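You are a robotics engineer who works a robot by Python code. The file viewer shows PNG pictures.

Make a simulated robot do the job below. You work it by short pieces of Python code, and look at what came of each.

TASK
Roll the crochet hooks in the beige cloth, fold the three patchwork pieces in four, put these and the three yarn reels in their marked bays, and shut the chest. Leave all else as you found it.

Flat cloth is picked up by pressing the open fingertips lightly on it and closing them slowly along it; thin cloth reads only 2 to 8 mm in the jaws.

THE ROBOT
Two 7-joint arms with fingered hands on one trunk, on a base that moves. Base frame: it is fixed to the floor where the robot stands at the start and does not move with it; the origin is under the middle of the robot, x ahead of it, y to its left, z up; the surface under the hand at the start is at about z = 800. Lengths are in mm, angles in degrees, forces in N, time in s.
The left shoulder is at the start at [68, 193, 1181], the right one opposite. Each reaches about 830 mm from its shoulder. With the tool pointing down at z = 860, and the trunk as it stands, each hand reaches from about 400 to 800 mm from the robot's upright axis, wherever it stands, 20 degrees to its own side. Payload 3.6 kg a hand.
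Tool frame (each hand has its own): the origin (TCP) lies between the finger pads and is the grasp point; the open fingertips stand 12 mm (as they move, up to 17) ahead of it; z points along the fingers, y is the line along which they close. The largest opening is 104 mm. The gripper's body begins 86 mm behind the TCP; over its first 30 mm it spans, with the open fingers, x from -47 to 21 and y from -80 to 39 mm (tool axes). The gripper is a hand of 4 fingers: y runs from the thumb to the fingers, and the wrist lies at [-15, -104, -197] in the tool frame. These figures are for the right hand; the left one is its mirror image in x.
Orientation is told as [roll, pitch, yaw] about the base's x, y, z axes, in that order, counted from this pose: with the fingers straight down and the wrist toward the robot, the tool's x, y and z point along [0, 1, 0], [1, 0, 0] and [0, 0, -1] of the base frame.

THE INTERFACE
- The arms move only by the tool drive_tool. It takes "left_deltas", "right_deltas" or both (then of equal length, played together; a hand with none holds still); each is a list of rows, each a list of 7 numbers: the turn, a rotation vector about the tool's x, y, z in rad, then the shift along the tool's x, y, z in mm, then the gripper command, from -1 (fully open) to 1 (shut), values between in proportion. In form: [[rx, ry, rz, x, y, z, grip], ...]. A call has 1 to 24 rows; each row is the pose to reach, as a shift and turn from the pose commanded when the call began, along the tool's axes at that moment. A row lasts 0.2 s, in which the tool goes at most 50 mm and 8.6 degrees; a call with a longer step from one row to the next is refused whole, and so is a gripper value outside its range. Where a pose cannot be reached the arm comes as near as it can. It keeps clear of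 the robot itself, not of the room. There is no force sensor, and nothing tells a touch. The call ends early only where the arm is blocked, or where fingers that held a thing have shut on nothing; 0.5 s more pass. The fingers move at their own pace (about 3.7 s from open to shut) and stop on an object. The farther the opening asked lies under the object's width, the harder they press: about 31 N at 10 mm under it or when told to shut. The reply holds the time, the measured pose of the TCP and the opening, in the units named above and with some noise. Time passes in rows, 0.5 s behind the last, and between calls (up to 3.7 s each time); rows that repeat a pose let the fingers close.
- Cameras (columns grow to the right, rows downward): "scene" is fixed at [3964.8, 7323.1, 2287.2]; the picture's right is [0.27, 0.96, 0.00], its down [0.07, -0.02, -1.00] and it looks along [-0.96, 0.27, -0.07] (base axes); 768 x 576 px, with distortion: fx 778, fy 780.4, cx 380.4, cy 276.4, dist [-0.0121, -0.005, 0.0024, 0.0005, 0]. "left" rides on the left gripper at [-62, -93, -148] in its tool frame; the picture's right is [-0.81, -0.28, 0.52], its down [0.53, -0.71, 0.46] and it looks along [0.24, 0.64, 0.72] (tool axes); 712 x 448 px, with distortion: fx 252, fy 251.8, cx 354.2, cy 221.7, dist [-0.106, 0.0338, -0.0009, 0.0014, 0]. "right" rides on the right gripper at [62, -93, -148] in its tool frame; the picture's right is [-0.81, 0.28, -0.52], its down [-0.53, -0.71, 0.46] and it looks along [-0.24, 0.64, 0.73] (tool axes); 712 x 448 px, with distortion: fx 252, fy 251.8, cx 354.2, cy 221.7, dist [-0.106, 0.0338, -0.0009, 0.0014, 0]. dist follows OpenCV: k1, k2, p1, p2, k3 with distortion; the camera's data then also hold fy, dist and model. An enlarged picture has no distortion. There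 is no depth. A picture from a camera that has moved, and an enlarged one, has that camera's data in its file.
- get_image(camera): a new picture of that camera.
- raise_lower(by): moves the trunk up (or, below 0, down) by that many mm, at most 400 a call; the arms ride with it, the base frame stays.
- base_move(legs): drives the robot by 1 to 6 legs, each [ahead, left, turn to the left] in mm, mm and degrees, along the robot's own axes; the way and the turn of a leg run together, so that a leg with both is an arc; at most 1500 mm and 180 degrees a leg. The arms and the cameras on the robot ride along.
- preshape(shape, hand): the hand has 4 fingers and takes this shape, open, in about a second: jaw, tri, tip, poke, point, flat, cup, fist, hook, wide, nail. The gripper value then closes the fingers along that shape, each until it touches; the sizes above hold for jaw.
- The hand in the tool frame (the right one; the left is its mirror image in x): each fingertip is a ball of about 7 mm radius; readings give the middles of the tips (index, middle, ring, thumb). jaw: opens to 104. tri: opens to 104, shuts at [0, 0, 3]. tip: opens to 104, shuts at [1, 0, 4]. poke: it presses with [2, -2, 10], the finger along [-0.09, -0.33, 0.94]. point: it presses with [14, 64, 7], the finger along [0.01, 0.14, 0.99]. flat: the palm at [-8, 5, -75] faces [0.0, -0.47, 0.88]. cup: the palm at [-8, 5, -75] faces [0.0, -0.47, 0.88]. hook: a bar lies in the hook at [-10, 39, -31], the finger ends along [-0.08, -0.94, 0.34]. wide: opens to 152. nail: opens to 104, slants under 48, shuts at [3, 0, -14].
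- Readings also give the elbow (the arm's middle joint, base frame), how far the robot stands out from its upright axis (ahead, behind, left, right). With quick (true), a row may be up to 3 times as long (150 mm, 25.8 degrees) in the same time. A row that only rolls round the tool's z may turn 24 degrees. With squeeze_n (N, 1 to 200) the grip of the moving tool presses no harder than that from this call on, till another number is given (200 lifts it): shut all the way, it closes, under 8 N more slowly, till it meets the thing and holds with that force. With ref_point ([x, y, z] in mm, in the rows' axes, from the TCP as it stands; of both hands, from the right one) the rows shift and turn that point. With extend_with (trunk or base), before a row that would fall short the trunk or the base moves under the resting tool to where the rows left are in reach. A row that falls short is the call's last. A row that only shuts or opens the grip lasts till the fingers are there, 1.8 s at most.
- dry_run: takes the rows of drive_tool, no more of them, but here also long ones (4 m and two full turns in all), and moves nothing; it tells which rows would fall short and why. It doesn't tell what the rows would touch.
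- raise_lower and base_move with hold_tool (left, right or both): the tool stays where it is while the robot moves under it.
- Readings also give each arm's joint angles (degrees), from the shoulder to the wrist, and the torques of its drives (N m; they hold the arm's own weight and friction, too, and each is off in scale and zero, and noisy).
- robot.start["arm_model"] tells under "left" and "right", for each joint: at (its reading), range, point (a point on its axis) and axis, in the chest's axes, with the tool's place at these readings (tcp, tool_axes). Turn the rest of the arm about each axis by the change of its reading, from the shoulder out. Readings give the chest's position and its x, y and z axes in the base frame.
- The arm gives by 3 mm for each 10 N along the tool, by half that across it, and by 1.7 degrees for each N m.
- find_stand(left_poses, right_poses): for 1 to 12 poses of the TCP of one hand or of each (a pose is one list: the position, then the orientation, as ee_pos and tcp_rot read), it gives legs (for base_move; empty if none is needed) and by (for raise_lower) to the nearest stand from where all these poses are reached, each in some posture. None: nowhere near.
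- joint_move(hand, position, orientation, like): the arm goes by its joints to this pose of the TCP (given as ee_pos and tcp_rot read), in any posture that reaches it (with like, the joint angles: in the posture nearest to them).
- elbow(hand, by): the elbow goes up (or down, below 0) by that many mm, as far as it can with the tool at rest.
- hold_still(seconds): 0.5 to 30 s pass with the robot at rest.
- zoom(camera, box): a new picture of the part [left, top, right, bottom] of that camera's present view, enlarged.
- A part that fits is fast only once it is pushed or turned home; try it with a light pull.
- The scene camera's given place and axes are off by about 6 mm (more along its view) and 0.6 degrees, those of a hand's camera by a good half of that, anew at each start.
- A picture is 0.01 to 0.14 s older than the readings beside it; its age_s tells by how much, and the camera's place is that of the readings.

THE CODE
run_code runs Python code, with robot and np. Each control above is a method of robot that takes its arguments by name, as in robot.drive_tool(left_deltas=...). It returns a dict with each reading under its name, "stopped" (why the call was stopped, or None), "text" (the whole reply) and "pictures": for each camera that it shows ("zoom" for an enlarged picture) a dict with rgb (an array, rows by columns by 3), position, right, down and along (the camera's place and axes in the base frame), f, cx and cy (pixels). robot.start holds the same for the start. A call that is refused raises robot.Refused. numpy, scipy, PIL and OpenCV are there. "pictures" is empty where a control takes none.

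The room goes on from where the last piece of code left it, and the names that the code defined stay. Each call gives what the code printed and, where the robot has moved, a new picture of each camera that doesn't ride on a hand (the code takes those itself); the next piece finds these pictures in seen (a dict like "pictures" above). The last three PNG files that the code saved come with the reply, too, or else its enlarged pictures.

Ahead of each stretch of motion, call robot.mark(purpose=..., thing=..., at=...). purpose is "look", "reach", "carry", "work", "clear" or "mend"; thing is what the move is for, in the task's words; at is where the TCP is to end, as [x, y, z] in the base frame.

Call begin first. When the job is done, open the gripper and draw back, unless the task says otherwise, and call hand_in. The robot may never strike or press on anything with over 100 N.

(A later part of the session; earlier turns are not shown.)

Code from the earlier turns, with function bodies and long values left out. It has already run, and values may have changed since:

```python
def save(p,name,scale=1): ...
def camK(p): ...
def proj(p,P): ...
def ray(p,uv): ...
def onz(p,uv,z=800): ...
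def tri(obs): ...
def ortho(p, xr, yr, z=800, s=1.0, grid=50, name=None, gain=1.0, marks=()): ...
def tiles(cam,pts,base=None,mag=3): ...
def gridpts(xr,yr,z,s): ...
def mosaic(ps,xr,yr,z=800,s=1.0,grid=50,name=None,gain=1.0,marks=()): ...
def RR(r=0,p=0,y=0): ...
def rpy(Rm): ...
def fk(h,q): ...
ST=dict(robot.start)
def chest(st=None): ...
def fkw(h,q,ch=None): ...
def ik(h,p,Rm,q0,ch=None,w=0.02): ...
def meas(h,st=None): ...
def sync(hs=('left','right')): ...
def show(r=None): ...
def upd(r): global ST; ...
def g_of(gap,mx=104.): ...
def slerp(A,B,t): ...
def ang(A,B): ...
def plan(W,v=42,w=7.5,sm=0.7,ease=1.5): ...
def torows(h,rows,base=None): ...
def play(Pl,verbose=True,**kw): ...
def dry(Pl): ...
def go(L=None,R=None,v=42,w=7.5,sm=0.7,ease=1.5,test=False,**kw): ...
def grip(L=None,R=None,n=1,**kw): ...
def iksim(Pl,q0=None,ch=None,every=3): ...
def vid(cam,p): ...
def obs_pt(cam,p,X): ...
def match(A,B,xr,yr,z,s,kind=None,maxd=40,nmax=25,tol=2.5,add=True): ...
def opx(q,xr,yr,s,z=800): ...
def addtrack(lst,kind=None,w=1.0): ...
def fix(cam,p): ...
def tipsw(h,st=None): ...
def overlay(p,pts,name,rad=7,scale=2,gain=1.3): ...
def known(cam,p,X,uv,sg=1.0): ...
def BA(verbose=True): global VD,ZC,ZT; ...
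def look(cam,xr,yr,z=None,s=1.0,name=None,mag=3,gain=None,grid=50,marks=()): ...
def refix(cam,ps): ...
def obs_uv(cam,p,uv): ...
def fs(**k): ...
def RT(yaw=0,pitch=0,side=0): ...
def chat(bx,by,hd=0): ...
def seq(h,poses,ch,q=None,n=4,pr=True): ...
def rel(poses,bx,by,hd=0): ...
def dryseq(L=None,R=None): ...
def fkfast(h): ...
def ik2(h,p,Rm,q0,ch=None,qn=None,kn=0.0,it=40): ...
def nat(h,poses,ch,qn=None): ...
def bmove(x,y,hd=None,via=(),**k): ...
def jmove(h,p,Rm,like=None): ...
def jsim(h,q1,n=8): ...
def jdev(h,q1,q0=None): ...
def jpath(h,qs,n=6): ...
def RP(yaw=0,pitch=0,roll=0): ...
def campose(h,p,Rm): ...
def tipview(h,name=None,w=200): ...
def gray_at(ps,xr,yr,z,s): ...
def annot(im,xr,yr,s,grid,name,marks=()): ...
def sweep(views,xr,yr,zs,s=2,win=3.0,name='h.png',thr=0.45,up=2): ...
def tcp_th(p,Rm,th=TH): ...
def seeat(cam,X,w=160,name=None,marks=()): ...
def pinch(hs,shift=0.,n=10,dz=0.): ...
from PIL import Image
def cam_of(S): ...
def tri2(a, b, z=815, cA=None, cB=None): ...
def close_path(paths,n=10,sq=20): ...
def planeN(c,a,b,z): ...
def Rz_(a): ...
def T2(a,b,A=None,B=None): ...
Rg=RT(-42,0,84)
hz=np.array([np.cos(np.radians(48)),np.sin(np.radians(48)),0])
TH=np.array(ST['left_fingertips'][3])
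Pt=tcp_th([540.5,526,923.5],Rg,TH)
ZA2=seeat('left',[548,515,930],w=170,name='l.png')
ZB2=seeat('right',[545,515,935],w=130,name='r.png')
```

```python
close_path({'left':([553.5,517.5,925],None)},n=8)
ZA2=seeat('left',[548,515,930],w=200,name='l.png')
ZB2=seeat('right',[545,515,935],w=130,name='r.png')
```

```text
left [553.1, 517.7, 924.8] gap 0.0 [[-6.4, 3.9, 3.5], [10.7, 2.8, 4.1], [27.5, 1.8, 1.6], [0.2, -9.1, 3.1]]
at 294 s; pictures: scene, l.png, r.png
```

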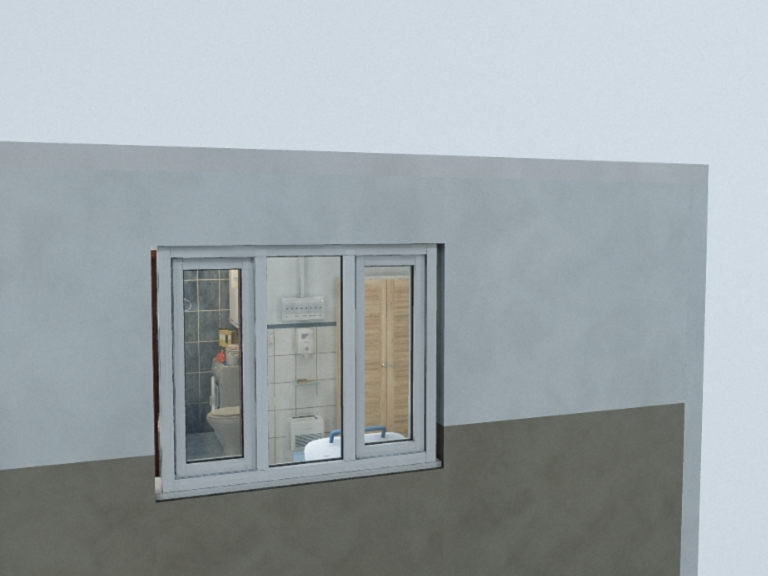

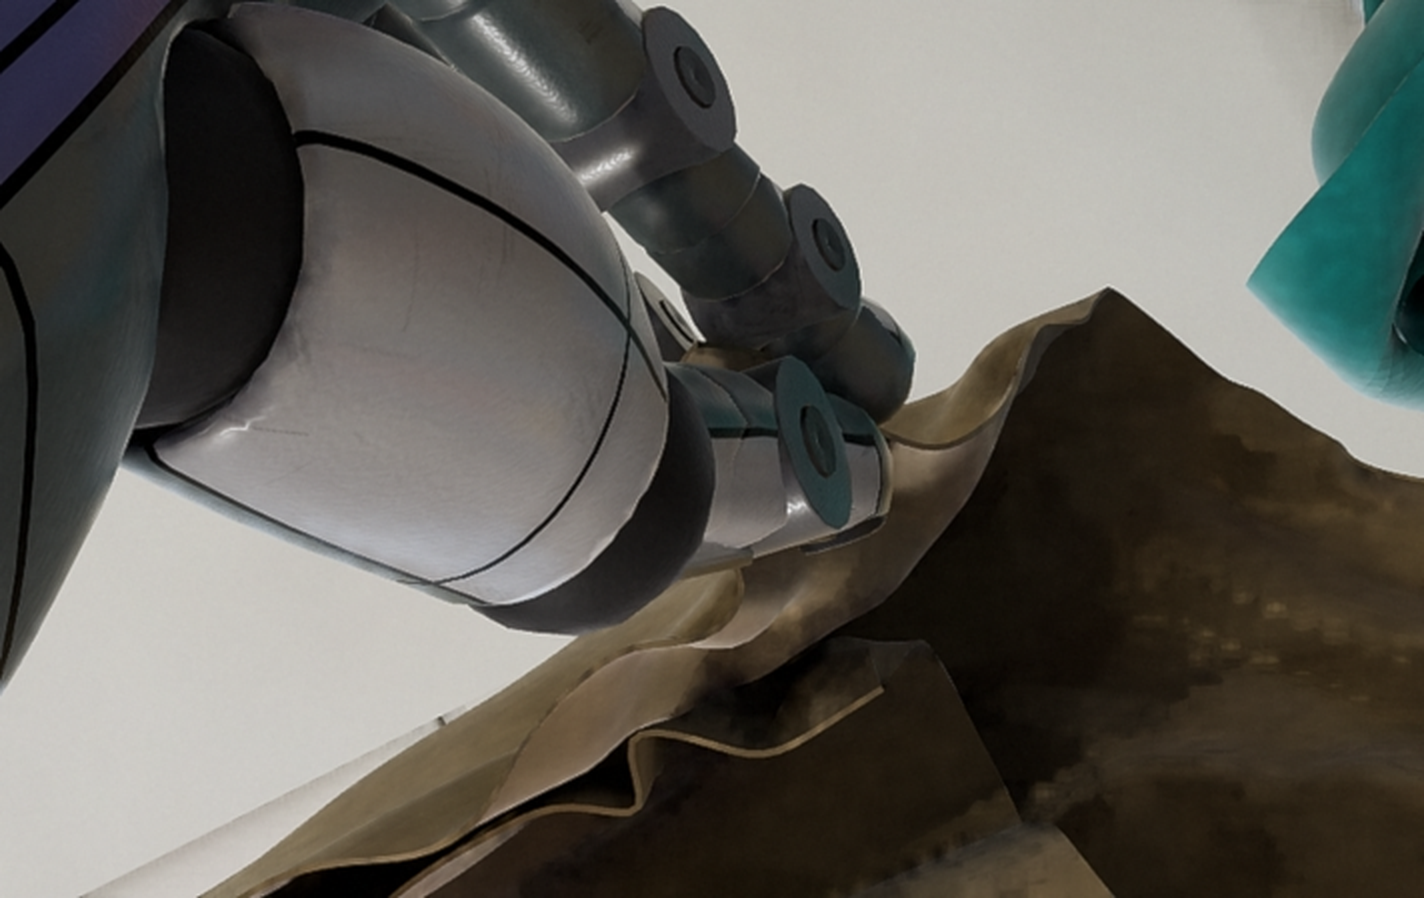

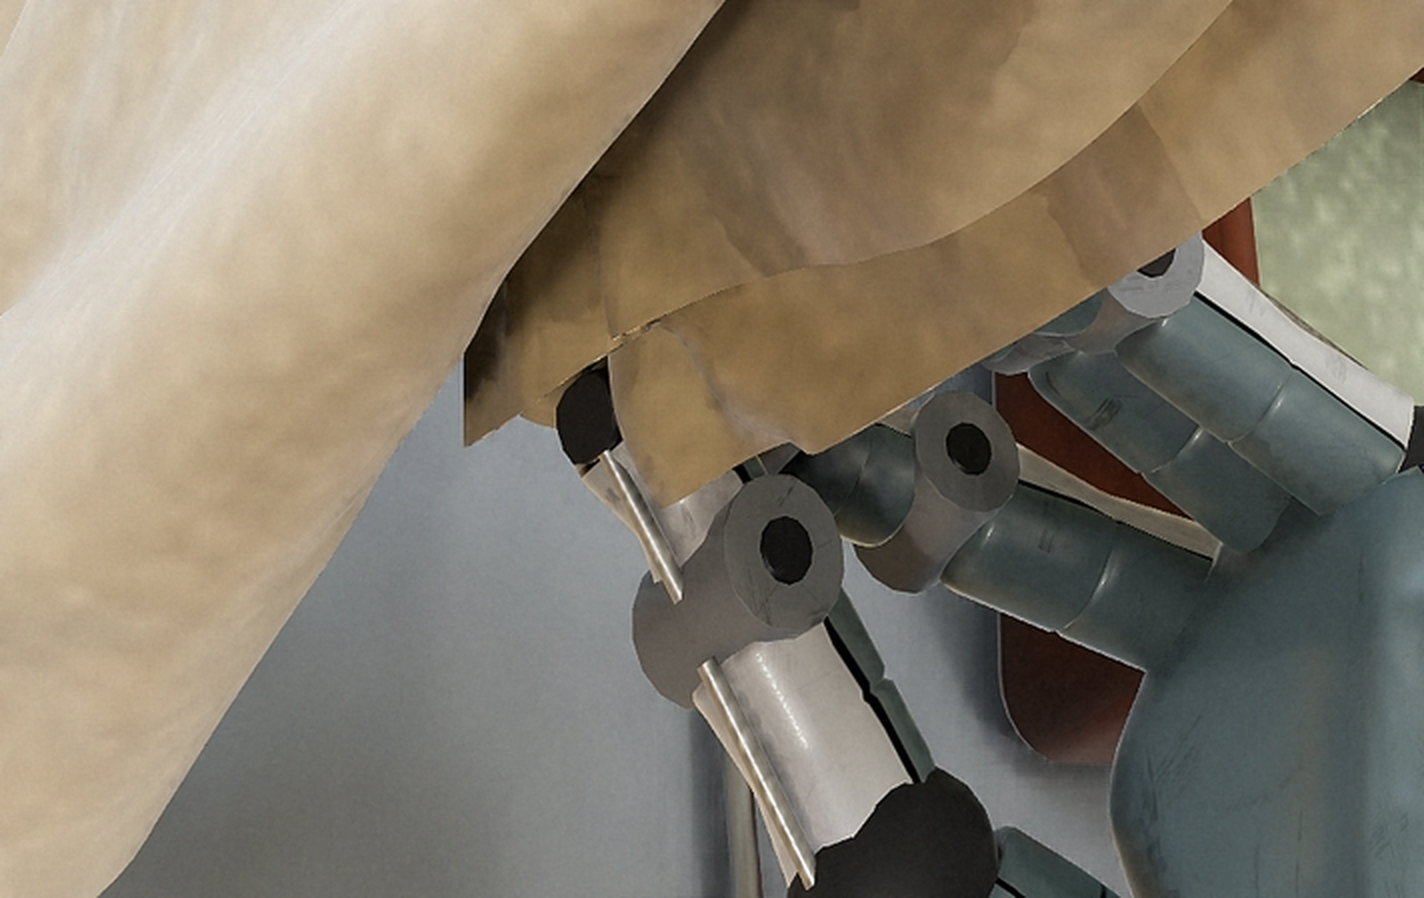

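```python
robot.mark(purpose='mend',thing='beige cloth (spread it between both hands)',at=[490,535,975])
go(L=[([520,520,945],RT(-50,0,75),None),([480,545,985],RT(-62,0,58),None)],R=[([585,560,1120],Rz_(-25)@RP(14,-28),None),([625,565,1110],Rz_(-10)@RP(14,-32),None)],v=14,w=6)
show(); print(ST['left_fingertips'],ST['right_fingertips'])
tipview('left',w=500,name='l.png')
seeat('right',[560,560,980],w=400,name='r.png')
```

```text
NOTE ["left joints allow a turn about the tool's z of: [40.0, -150.0]", "right joints allow a turn about the tool's z of: [60.0, -90.0]"]
left rows 9 at [479.7 544.8 985.5] [58.4, 0.2, -61.9] err [-0.3 -0.2  0.5] 0.5 gap 0.0 q [86, 22, -70, 112, 6, -77, -5]
right rows 9 at [ 623.7  564.  1111.4] [-8.6, -31.4, 6.1] err [-1.3 -1.   1.4] 0.5 gap 1.1 q [125, 13, -93, 74, 31, -65, 71]
t 296.5 stopped None base [-111.5, 549.3, 0.8] chest [-59.2, 546.9, 1187.6] bow 27.3
  left [479.7, 544.8, 985.5] [58.4, 0.2, -61.9] gap 0.0 jaw q [86.3, 21.5, -70.0, 111.6, 6.1, -77.3, -4.9] elb [217.0, 832.0, 1032.0]
  right [623.7, 564.0, 1111.4] [-8.6, -31.4, 6.1] gap 1.1 jaw q [124.9, 12.9, -93.1, 74.1, 31.3, -65.3, 71.1] elb [270.0, 318.0, 1218.0]
[[-8.5, 3.2, 4.1], [13.0, -0.6, 4.6], [27.1, -0.1, -0.6], [0.7, -1.7, 2.3]] [[7.6, 8.0, 4.1], [-11.0, 4.5, 1.9], [-27.5, 3.1, 0.9], [1.2, 0.5, 0.3]]
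at 299 s; pictures: scene, l.png, r.png
```

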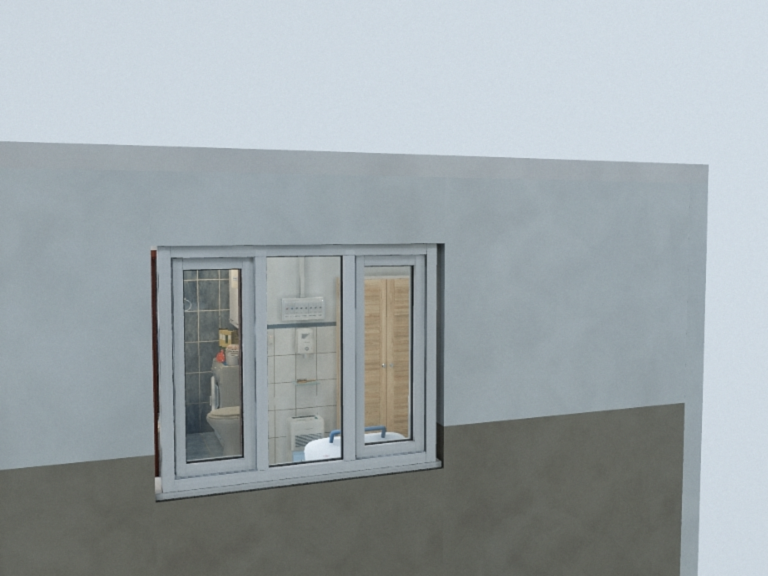

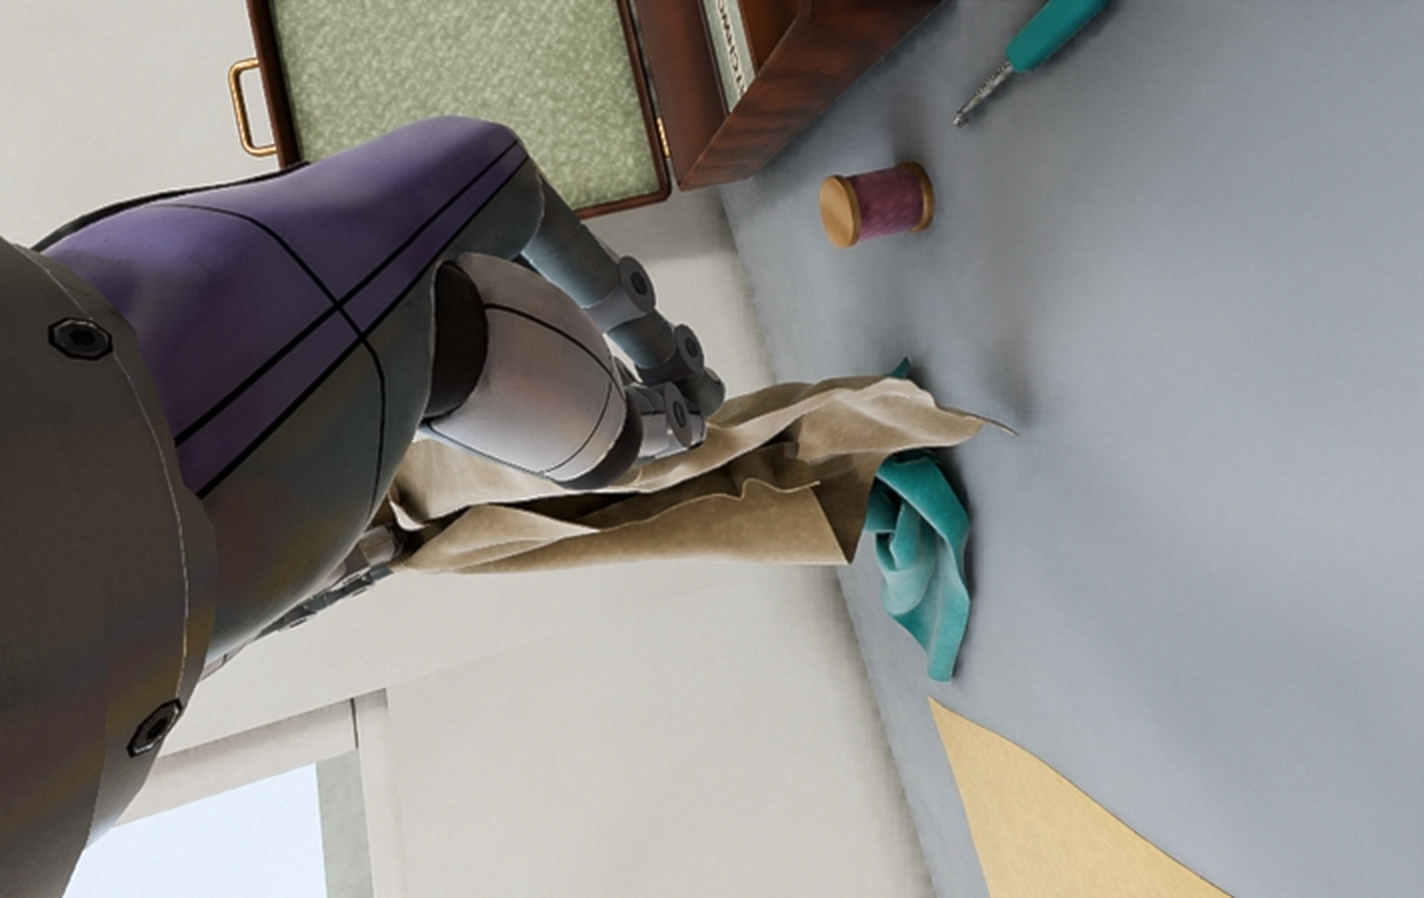

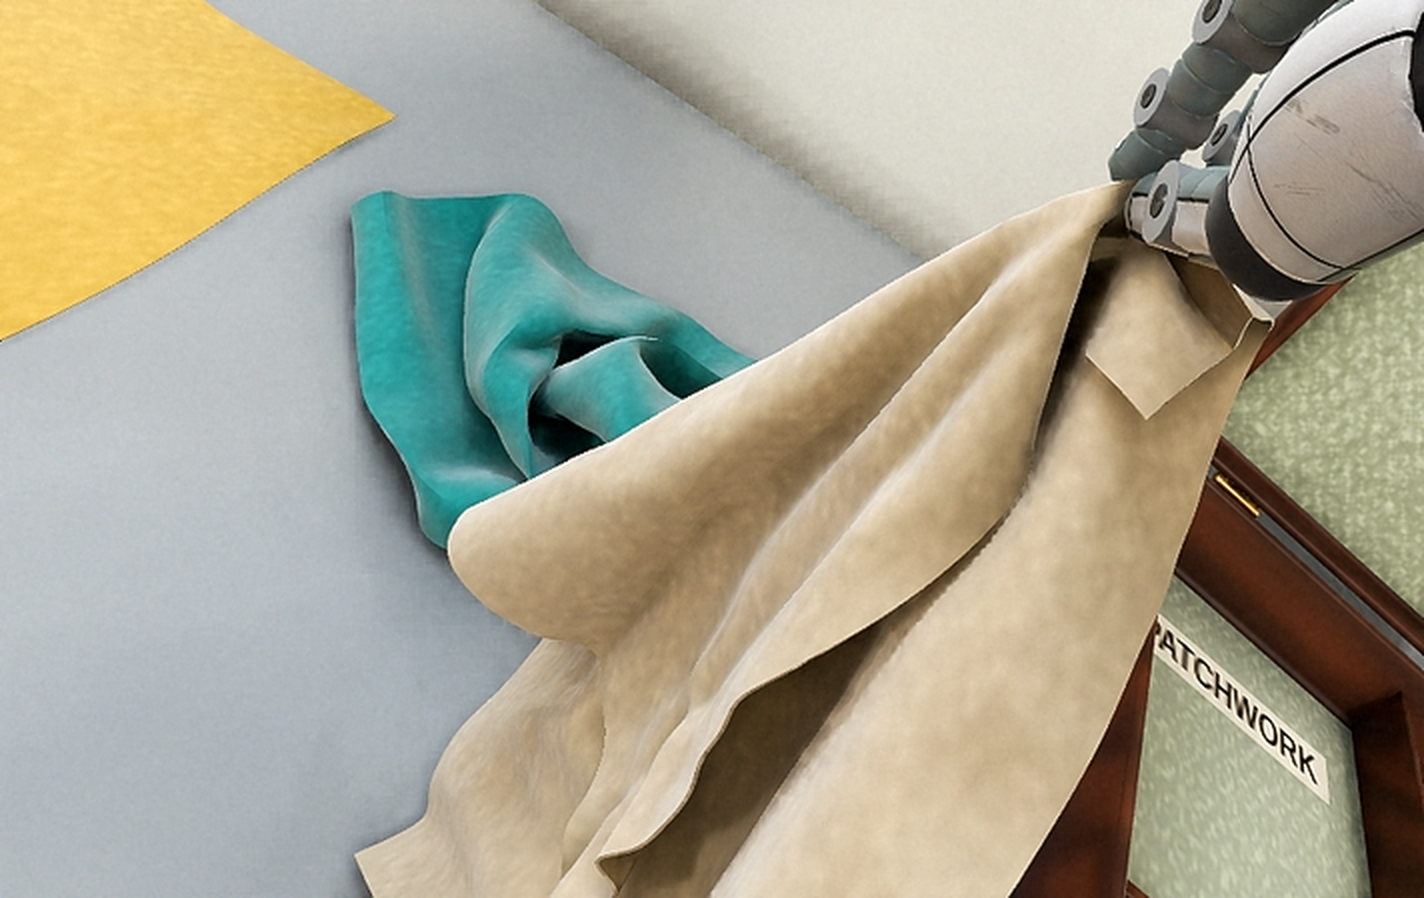

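```python
Ls=[([455,590,1035],RT(-72,0,40)),([440,660,1075],RT(-80,0,25)),([440,735,1045],RT(-80,0,20)),([440,690,960],RT(-80,0,10)),([440,590,865],RT(-82,-5,0)),([440,505,815],RT(-85,-8,0))]
Rs=[([645,595,1095],RP(14,-34,10)),([648,660,1078],RP(18,-36,20)),([648,735,1045],RP(22,-38,25)),([648,690,960],RP(22,-36,20)),([648,600,865],RP(18,-32,10)),([648,525,817],RP(14,-28,0))]
dryseq(L=Ls,R=Rs)
```

```text
left hand would fall short: row 5, 6 (row 5: the arm would meet the other arm; short by 83.0 mm and 7.0 degrees; another posture of the arm reaches the last pose; with extend_with the robot looks for a place from which the rows are in reach)
right hand would fall short: row 2 (row 2: the arm would meet the other arm; short by 17.0 mm and 2.0 degrees; another posture of the arm reaches the last pose; with extend_with the robot looks for a place from which the rows are in reach)
at 303 s; pictures: scene
```

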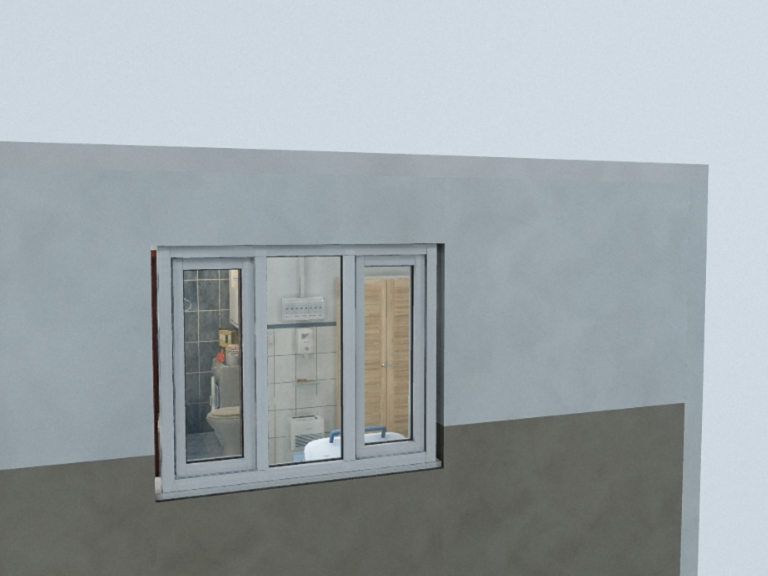

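```python
for yr in (45,60):
  for yl in (-60,-75):
    Ls=[([455,590,1035],RT(yl,-5,40)),([440,660,1075],RT(yl,-15,25)),([440,735,1045],RT(yl,-15,20)),([440,690,960],RT(yl,-15,10)),([440,590,865],RT(yl,-15,5)),([440,505,815],RT(yl,-15,0))]
    Rs=[([645,580,1095],RT(yr-15,-30)),([648,655,1078],RT(yr,-30)),([648,735,1045],RT(yr,-32)),([648,690,960],RT(yr,-30)),([648,600,865],RT(yr,-28,-5)),([648,525,817],RT(yr,-22,-10))]
    print(yr,yl,end=' '); dryseq(L=Ls,R=Rs)
print(RT(60,-22,-10)[:,2])
```

```text
45 -60 right hand would fall short: row 3 (row 3: the arm is stretched; short by 7.0 mm and 0.0 degrees; another posture of the arm reaches the last pose; with extend_with the robot looks for a place from which the rows are in reach)
45 -75 right hand would fall short: row 3 (row 3: the arm is stretched; short by 7.0 mm and 0.0 degrees; another posture of the arm reaches the last pose; with extend_with the robot looks for a place from which the rows are in reach)
60 -60 right hand would fall short: row 2, 3, 4, 5, 6 (row 2: the arm is stretched; short by 18.0 mm and 4.0 degrees; the last pose is in reach with the trunk moved by -50.0 mm; with extend_with the robot looks for a place from which the rows are in reach)
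60 -75 right hand would fall short: row 2, 3, 4, 5, 6 (row 2: the arm is stretched; short by 18.0 mm and 4.0 degrees; the last pose is in reach with the trunk moved by -50.0 mm; with extend_with the robot looks for a place from which the rows are in reach)
[ 0.33484147  0.23266609 -0.91309785]
at 303 s; pictures: scene
```

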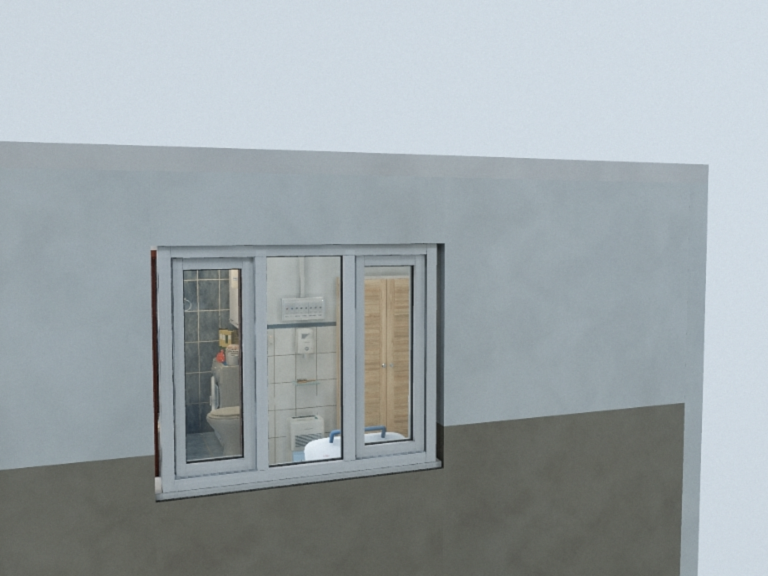

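```python
robot.mark(purpose='mend',thing='beige cloth (spread it between both hands)',at=[438,660,1075])
go(L=[([452,590,1035],RT(-68,-5,40),None),([436,660,1078],RT(-68,-15,25),None)],R=[([640,585,1098],RT(28,-31),None),([642,655,1080],RT(43,-31),None)],v=20,w=6)
show(); print(ST['left_fingertips'],ST['right_fingertips'])
for c,n in (('left','l.png'),('right','r.png')):
    p=robot.get_image(camera=c); Image.fromarray(p['pictures'][c]['rgb']).resize((1424,896)).save(n)
```

```text
NOTE ["left joints allow a turn about the tool's z of: [180.0, -90.0]", "right joints allow a turn about the tool's z of: [0.0, 0.0]"]
left rows 11 at [ 435.9  659.  1078.6] [25.2, -15.1, -67.9] err [-0.1 -1.   0.6] 0.3 gap 0.0 q [86, 48, -40, 117, 70, -65, -17]
right rows 11 at [ 639.9  655.8 1081.6] [-0.1, -31.4, 43.1] err [-2.1  0.8  1.6] 0.4 gap 1.1 q [117, 8, -86, 48, 92, -24, -5]
t 305.7 stopped None base [-111.5, 549.3, 0.8] chest [-59.6, 547.0, 1188.8] bow 27.2
  left [435.9, 659.0, 1078.6] [25.2, -15.1, -67.9] gap 0.0 jaw q [86.2, 48.2, -40.3, 117.0, 70.0, -65.0, -17.3] elb [154.0, 963.0, 1084.0]
  right [639.9, 655.8, 1081.6] [-0.1, -31.4, 43.1] gap 1.1 jaw q [117.4, 7.7, -86.4, 48.1, 92.0, -24.5, -4.6] elb [274.0, 346.0, 1183.0]
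[[-8.5, 3.2, 4.1], [12.6, -0.5, 4.1], [27.1, 0.0, 1.8], [0.7, -1.7, 2.3]] [[8.4, 6.4, 4.6], [-10.6, 6.2, 3.3], [-27.5, 3.1, 0.9], [-0.1, -0.7, -0.5]]
at 307 s; pictures: scene, l.png, r.png
```

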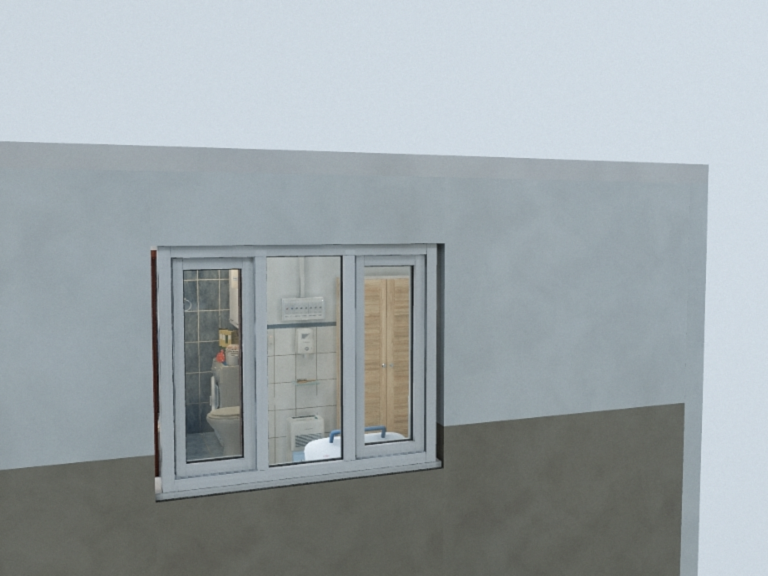

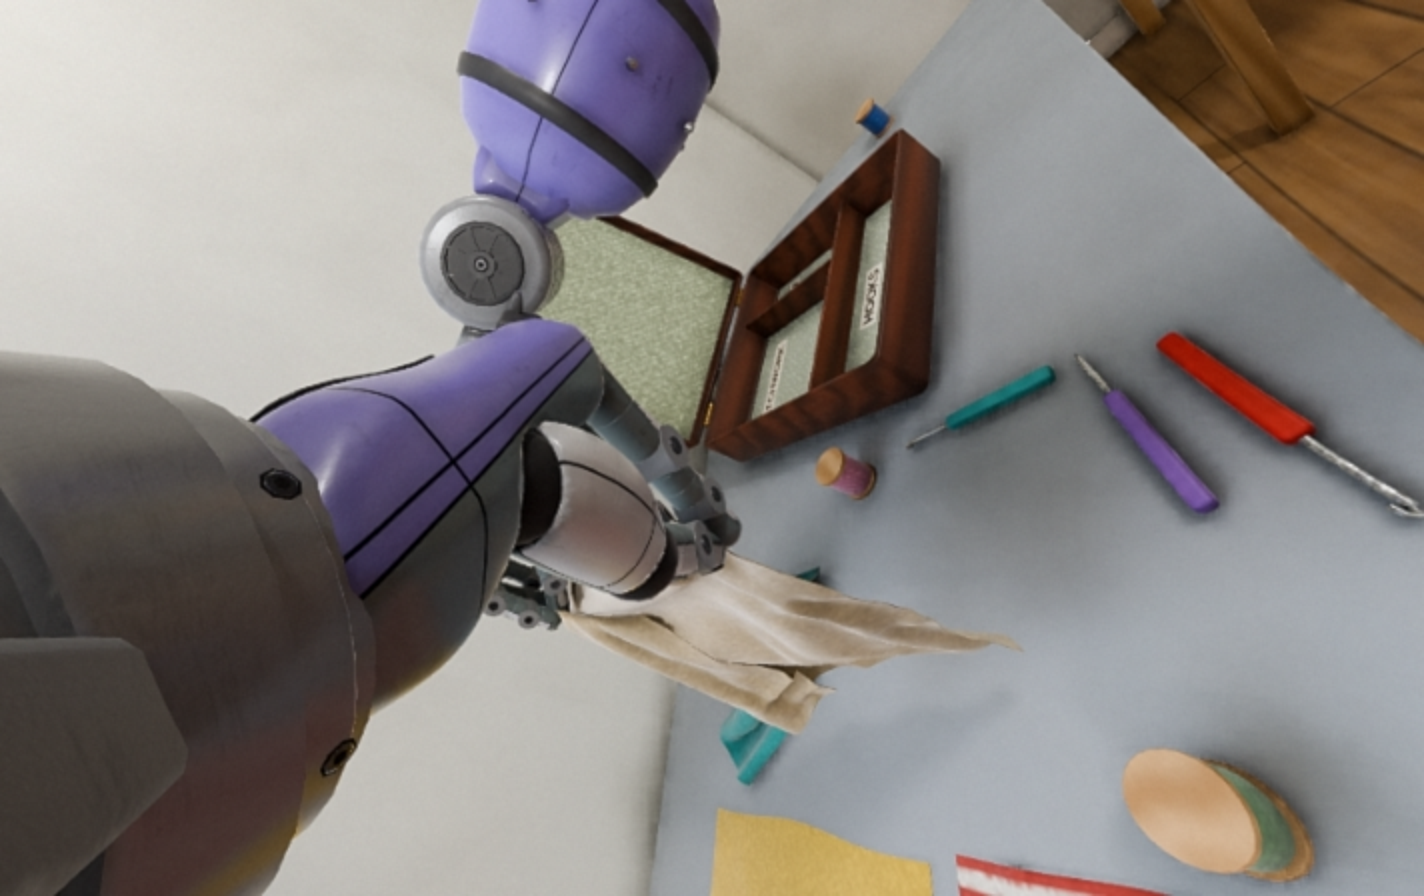

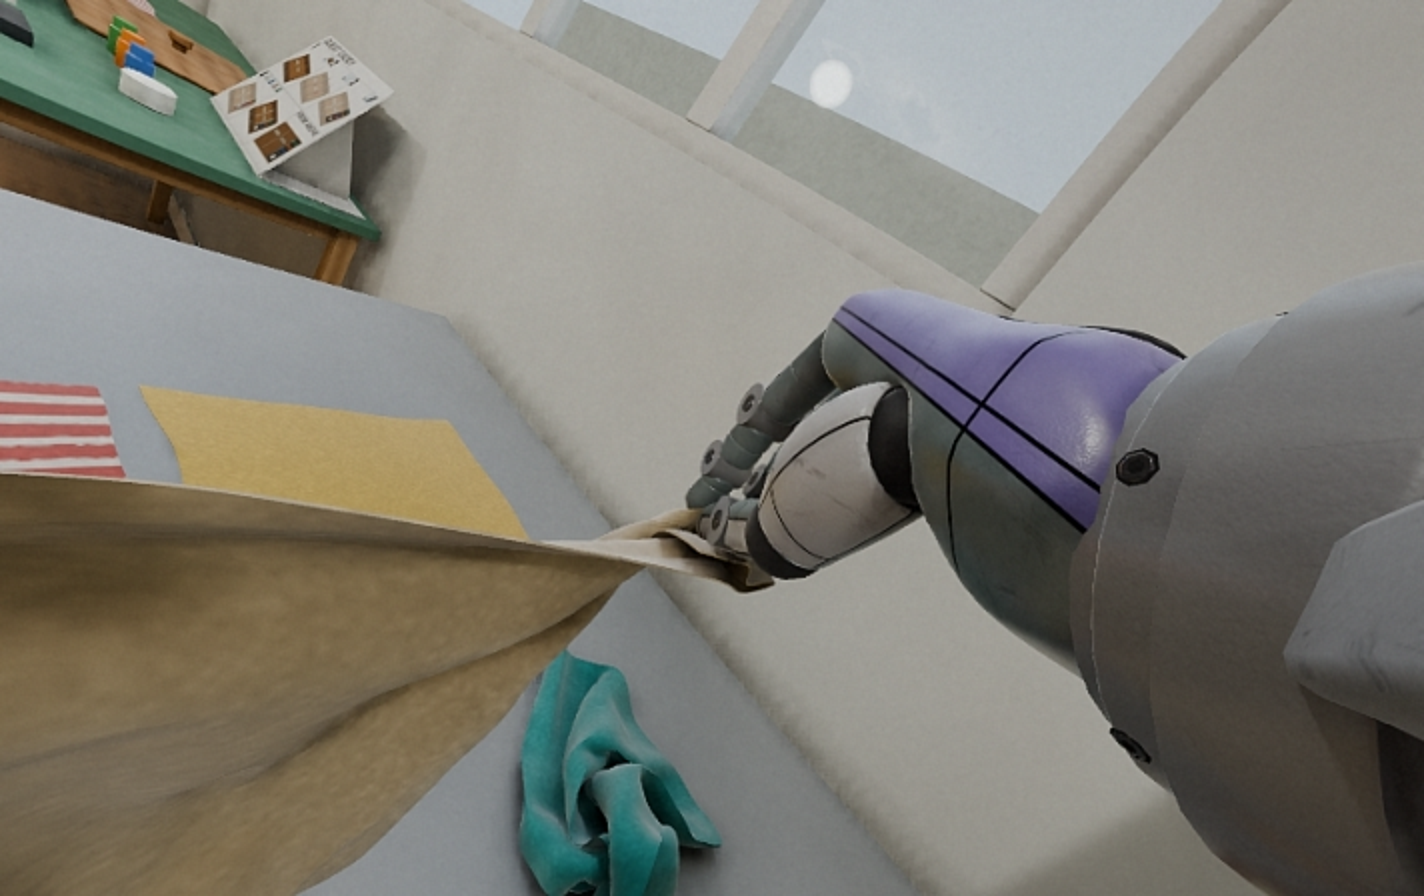

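```python
robot.mark(purpose='mend',thing='beige cloth (lay it flat)',at=[436,495,816])
Ls=[([437,715,1068],RT(-68,-15,22),None),([437,745,1040],RT(-68,-15,20),None),([437,720,1005],RT(-68,-15,16),None),([437,670,950],RT(-70,-14,12),None),([437,580,865],RT(-74,-12,5),None),([436,520,826],RT(-78,-8,0),None),([436,495,817],RT(-80,-5,0),None)]
Rs=[([634,705,1062],RT(43,-33),None),([633,735,1025],RT(43,-33),None),([634,718,992],RT(43,-32),None),([635,678,942],RT(42,-30),None),([636,600,864],RT(38,-27,-4),None),([636,545,826],RT(33,-24,-6),None),([636,522,818],RT(30,-22,-6),None)]
Pl=go(L=Ls,R=Rs,v=[22,16,16,20,22,18,10],w=6,test=True)
```

```text
rows 26
every row is in reach
left fingertips at the last pose, as now bent (base frame): [[429.0, 490.0, 813.0], [449.0, 497.0, 813.0], [463.0, 499.0, 816.0], [437.0, 497.0, 815.0]]
right fingertips at the last pose, as now bent (base frame): [[639.0, 533.0, 817.0], [647.0, 515.0, 820.0], [650.0, 499.0, 821.0], [636.0, 522.0, 819.0]]
at 307 s; pictures: scene
```

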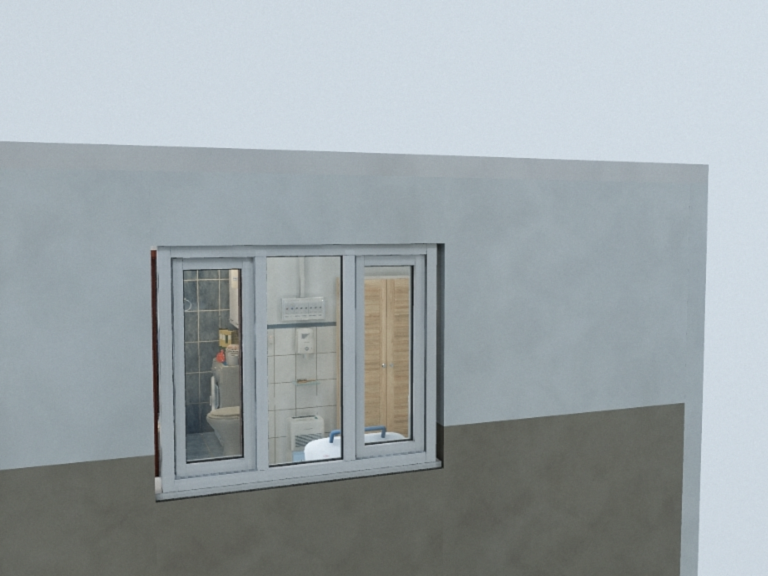

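```python
go(L=Ls[:4],R=Rs[:4],v=[22,16,16,20],w=6)
show()
SA=look('left',(380,740),(520,800),z=802,s=2.4,grid=50,name='l.png')
SB=look('right',(380,740),(520,800),z=802,s=2.4,grid=50,name='r.png')
```

```text
NOTE ["left joints allow a turn about the tool's z of: [160.0, -150.0]", "right joints allow a turn about the tool's z of: [0.0, 0.0]"]
left rows 14 at [436.5 669.1 950.4] [12.3, -13.7, -70.1] err [-0.5 -0.9  0.4] 0.4 gap 0.0 q [75, 48, -43, 105, 81, -58, -34]
right rows 14 at [634.4 677.5 943.5] [-0.3, -30.6, 42.3] err [-0.6 -0.5  1.5] 0.7 gap 1.1 q [104, 2, -88, 40, 90, -14, -10]
t 310.1 stopped None base [-111.5, 549.4, 0.8] chest [-59.1, 546.9, 1187.0] bow 27.4
  left [436.5, 669.1, 950.4] [12.3, -13.7, -70.1] gap 0.0 jaw q [74.6, 47.8, -43.2, 104.6, 81.4, -57.7, -34.5] elb [132.0, 960.0, 1041.0]
  right [634.4, 677.5, 943.5] [-0.3, -30.6, 42.3] gap 1.1 jaw q [104.5, 1.5, -88.0, 39.8, 89.6, -13.8, -10.1] elb [266.0, 380.0, 1109.0]
at 310 s; pictures: scene, l.png, r.png
```

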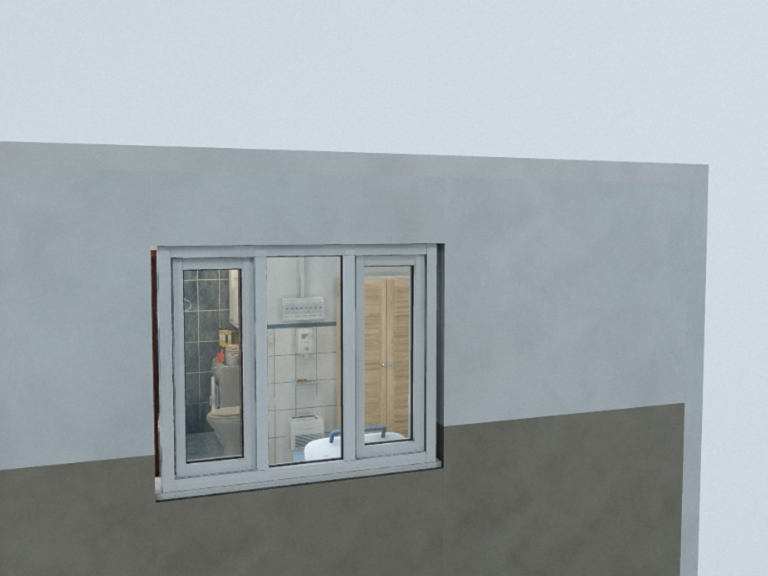

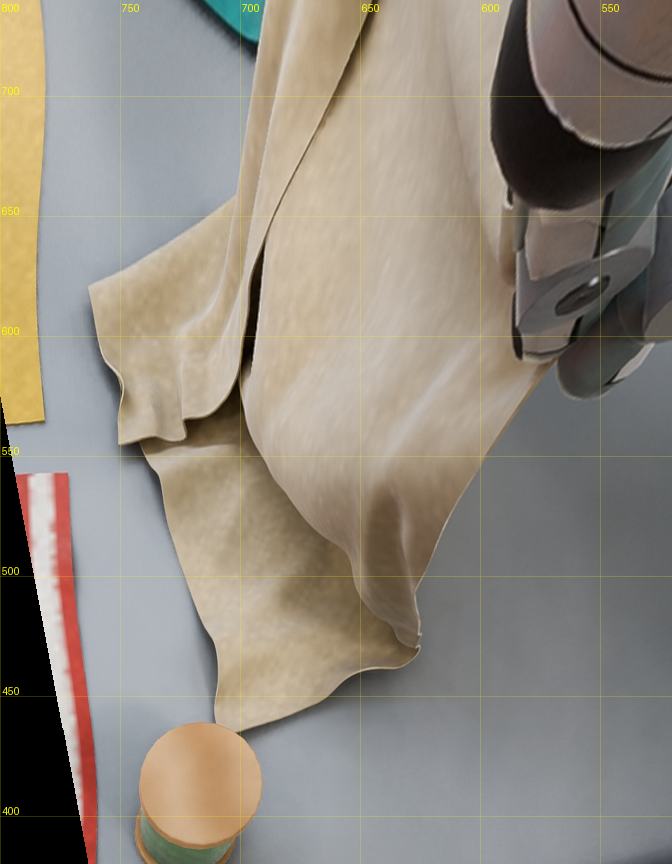

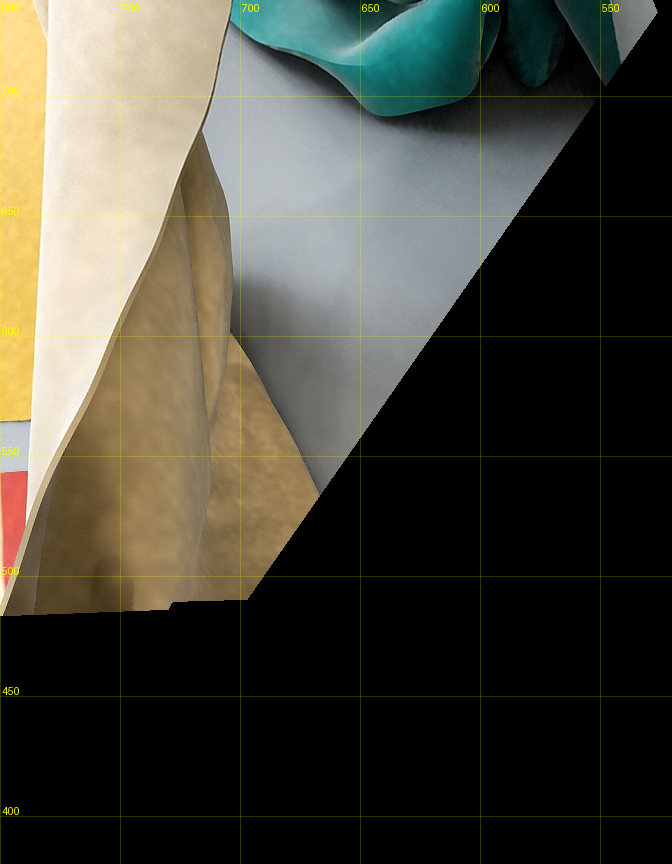

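```python
Ls2=[([435,575,868],RT(-74,-12,5),None),([433,510,830],RT(-78,-8,0),None),([432,478,817],RT(-80,-5,0),None)]
Rs2=[([635,598,866],RT(38,-27,-4),None),([634,545,828],RT(33,-24,-6),None),([633,519,818],RT(30,-22,-6),None)]
go(L=Ls2,R=Rs2,v=[22,18,10],w=6)
show()
SA=look('left',(380,740),(440,800),z=802,s=2.4,grid=50,name='l.png')
SB=look('right',(380,740),(440,800),z=802,s=2.4,grid=50,name='r.png')
HZ=sweep([SA,SB],(380,740),(440,800),np.arange(795,850,1.0),s=1.3,win=3)
```

```text
NOTE ["left joints allow a turn about the tool's z of: [40.0, -80.0]", "right joints allow a turn about the tool's z of: [10.0, 0.0]"]
left rows 15 at [432.4 483.3 812.4] [-1.2, -6.7, -78.7] err [ 0.4  5.3 -4.6] 2.4 gap 0.0 q [78, 14, -58, 71, 76, -60, -42]
right rows 15 at [632.6 500.4 829.3] [-12.9, -19.8, 37.7] err [ -0.4 -18.6  11.3] 8.6 gap 1.1 q [96, 19, -88, 52, 48, -18, 19]
t 313.7 stopped None base [-111.5, 549.4, 0.8] chest [-59.9, 547.2, 1187.3] bow 27.3
  left [432.4, 483.3, 812.4] [-1.2, -6.7, -78.7] gap 0.0 jaw q [77.9, 14.0, -57.5, 71.4, 75.7, -59.9, -41.5] elb [203.0, 795.0, 994.0]
  right [632.6, 500.4, 829.3] [-12.9, -19.8, 37.7] gap 1.1 jaw q [95.8, 18.8, -88.5, 52.0, 47.7, -17.7, 19.2] elb [246.0, 286.0, 1067.0]
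at 314 s; pictures: scene, l.png, r.png, h.png
```

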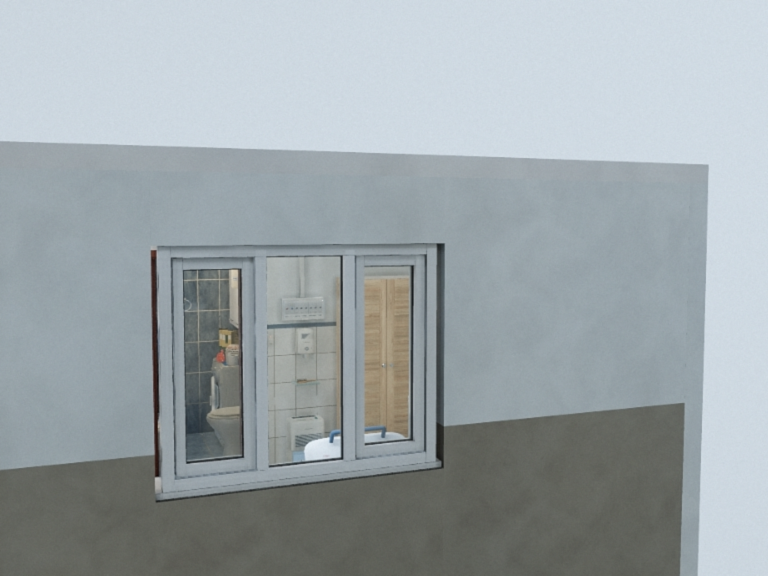

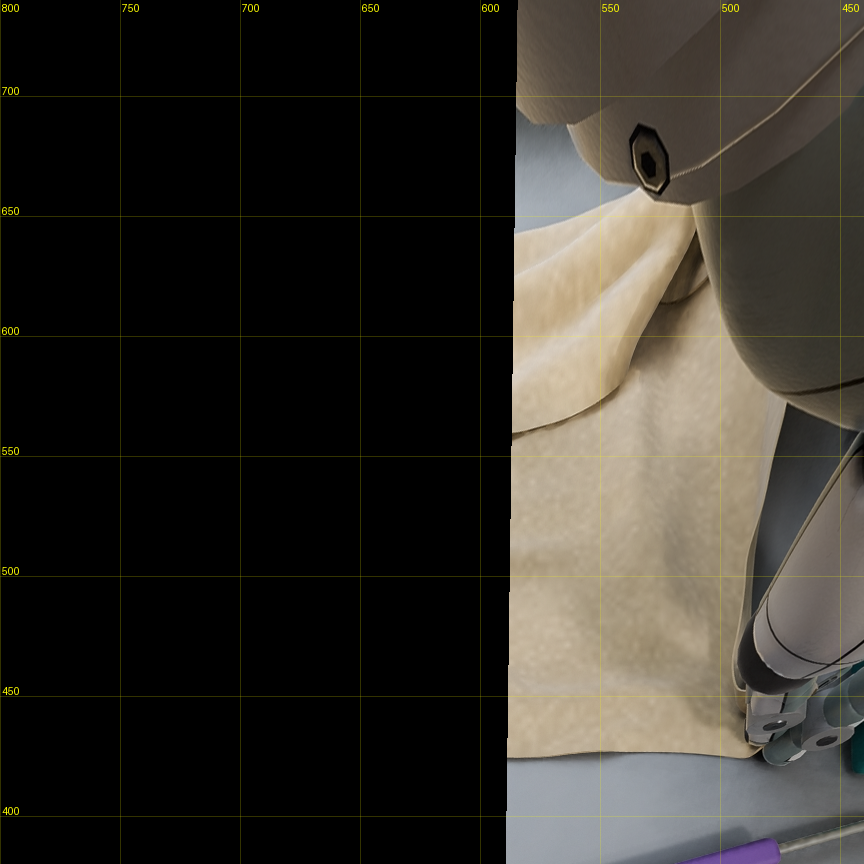

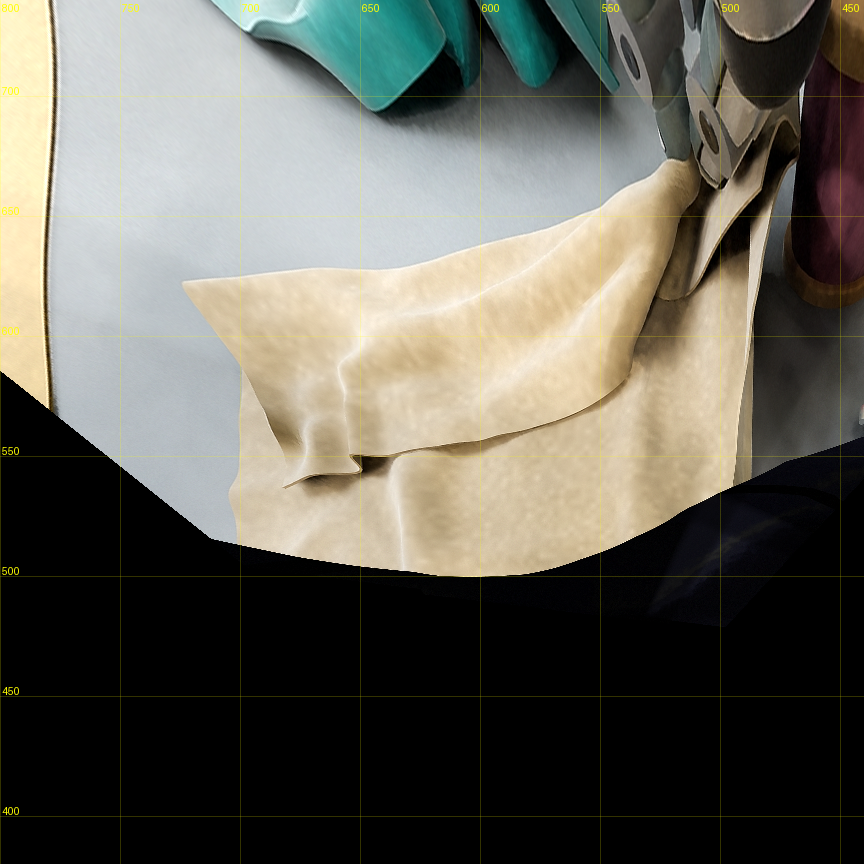

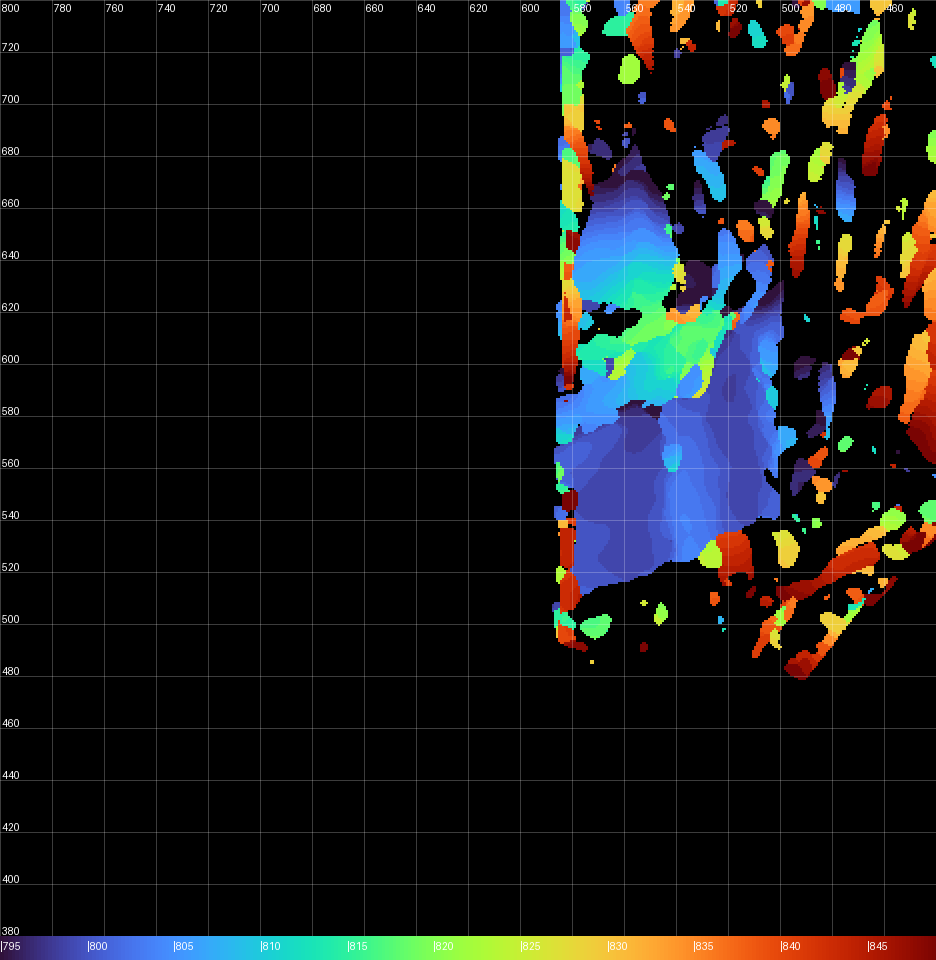

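```python
print(ST['text'][:1800])
for c,n in (('left','l.png'),('right','r.png')):
    p=robot.get_image(camera=c); Image.fromarray(p['pictures'][c]['rgb']).resize((1424,896)).save(n)
    print(c,p['pictures'][c]['position'])
```

```text
clock: 313.7
left_ee_pos: [432.4, 483.3, 812.4]
left_tcp_rot: [-1.2, -6.7, -78.7]
left_finger_gap: 0.0
left_shape: jaw
left_fingertips: [[-8.5, 3.2, 4.1], [12.6, -0.5, 4.1], [27.1, 0.0, 1.8], [2.5, -1.9, 1.6]]
left_joint angles: [77.9, 14.0, -57.5, 71.4, 75.7, -59.9, -41.5]
left_joint torques: [17.83, -10.96, 4.86, 10.15, 1.85, 1.58, -0.29]
left_elbow: [203.0, 795.0, 994.0]
right_ee_pos: [632.6, 500.4, 829.3]
right_tcp_rot: [-12.9, -19.8, 37.7]
right_finger_gap: 1.1
right_shape: jaw
right_fingertips: [[8.0, 7.9, 4.2], [-10.6, 6.2, 3.3], [-27.3, 1.9, 0.9], [-0.1, -0.7, -0.5]]
right_joint angles: [95.8, 18.8, -88.5, 52.0, 47.7, -17.7, 19.2]
right_joint torques: [11.66, -5.6, 2.23, 2.07, -0.75, 0.74, -0.42]
right_elbow: [246.0, 286.0, 1067.0]
left joints allow a turn about the tool's z of: [40.0, -80.0]
right joints allow a turn about the tool's z of: [10.0, 0.0]
trunk travel left (down, up): [-411.0, 125.0]
robot x, y, heading: [-111.5, 549.4, 0.8]
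stands out: [780.0, 260.0, 320.0, 330.0]
chest position: [-59.9, 547.2, 1187.3]
chest axes: [[0.8886, 0.0129, -0.4585], [-0.0146, 0.9999, -0.0003], [0.4584, 0.0069, 0.8887]]
left [353.6 579.6 949.7]
right [472.2 492.9 920.2]
at 314 s; pictures: l.png, r.png
```

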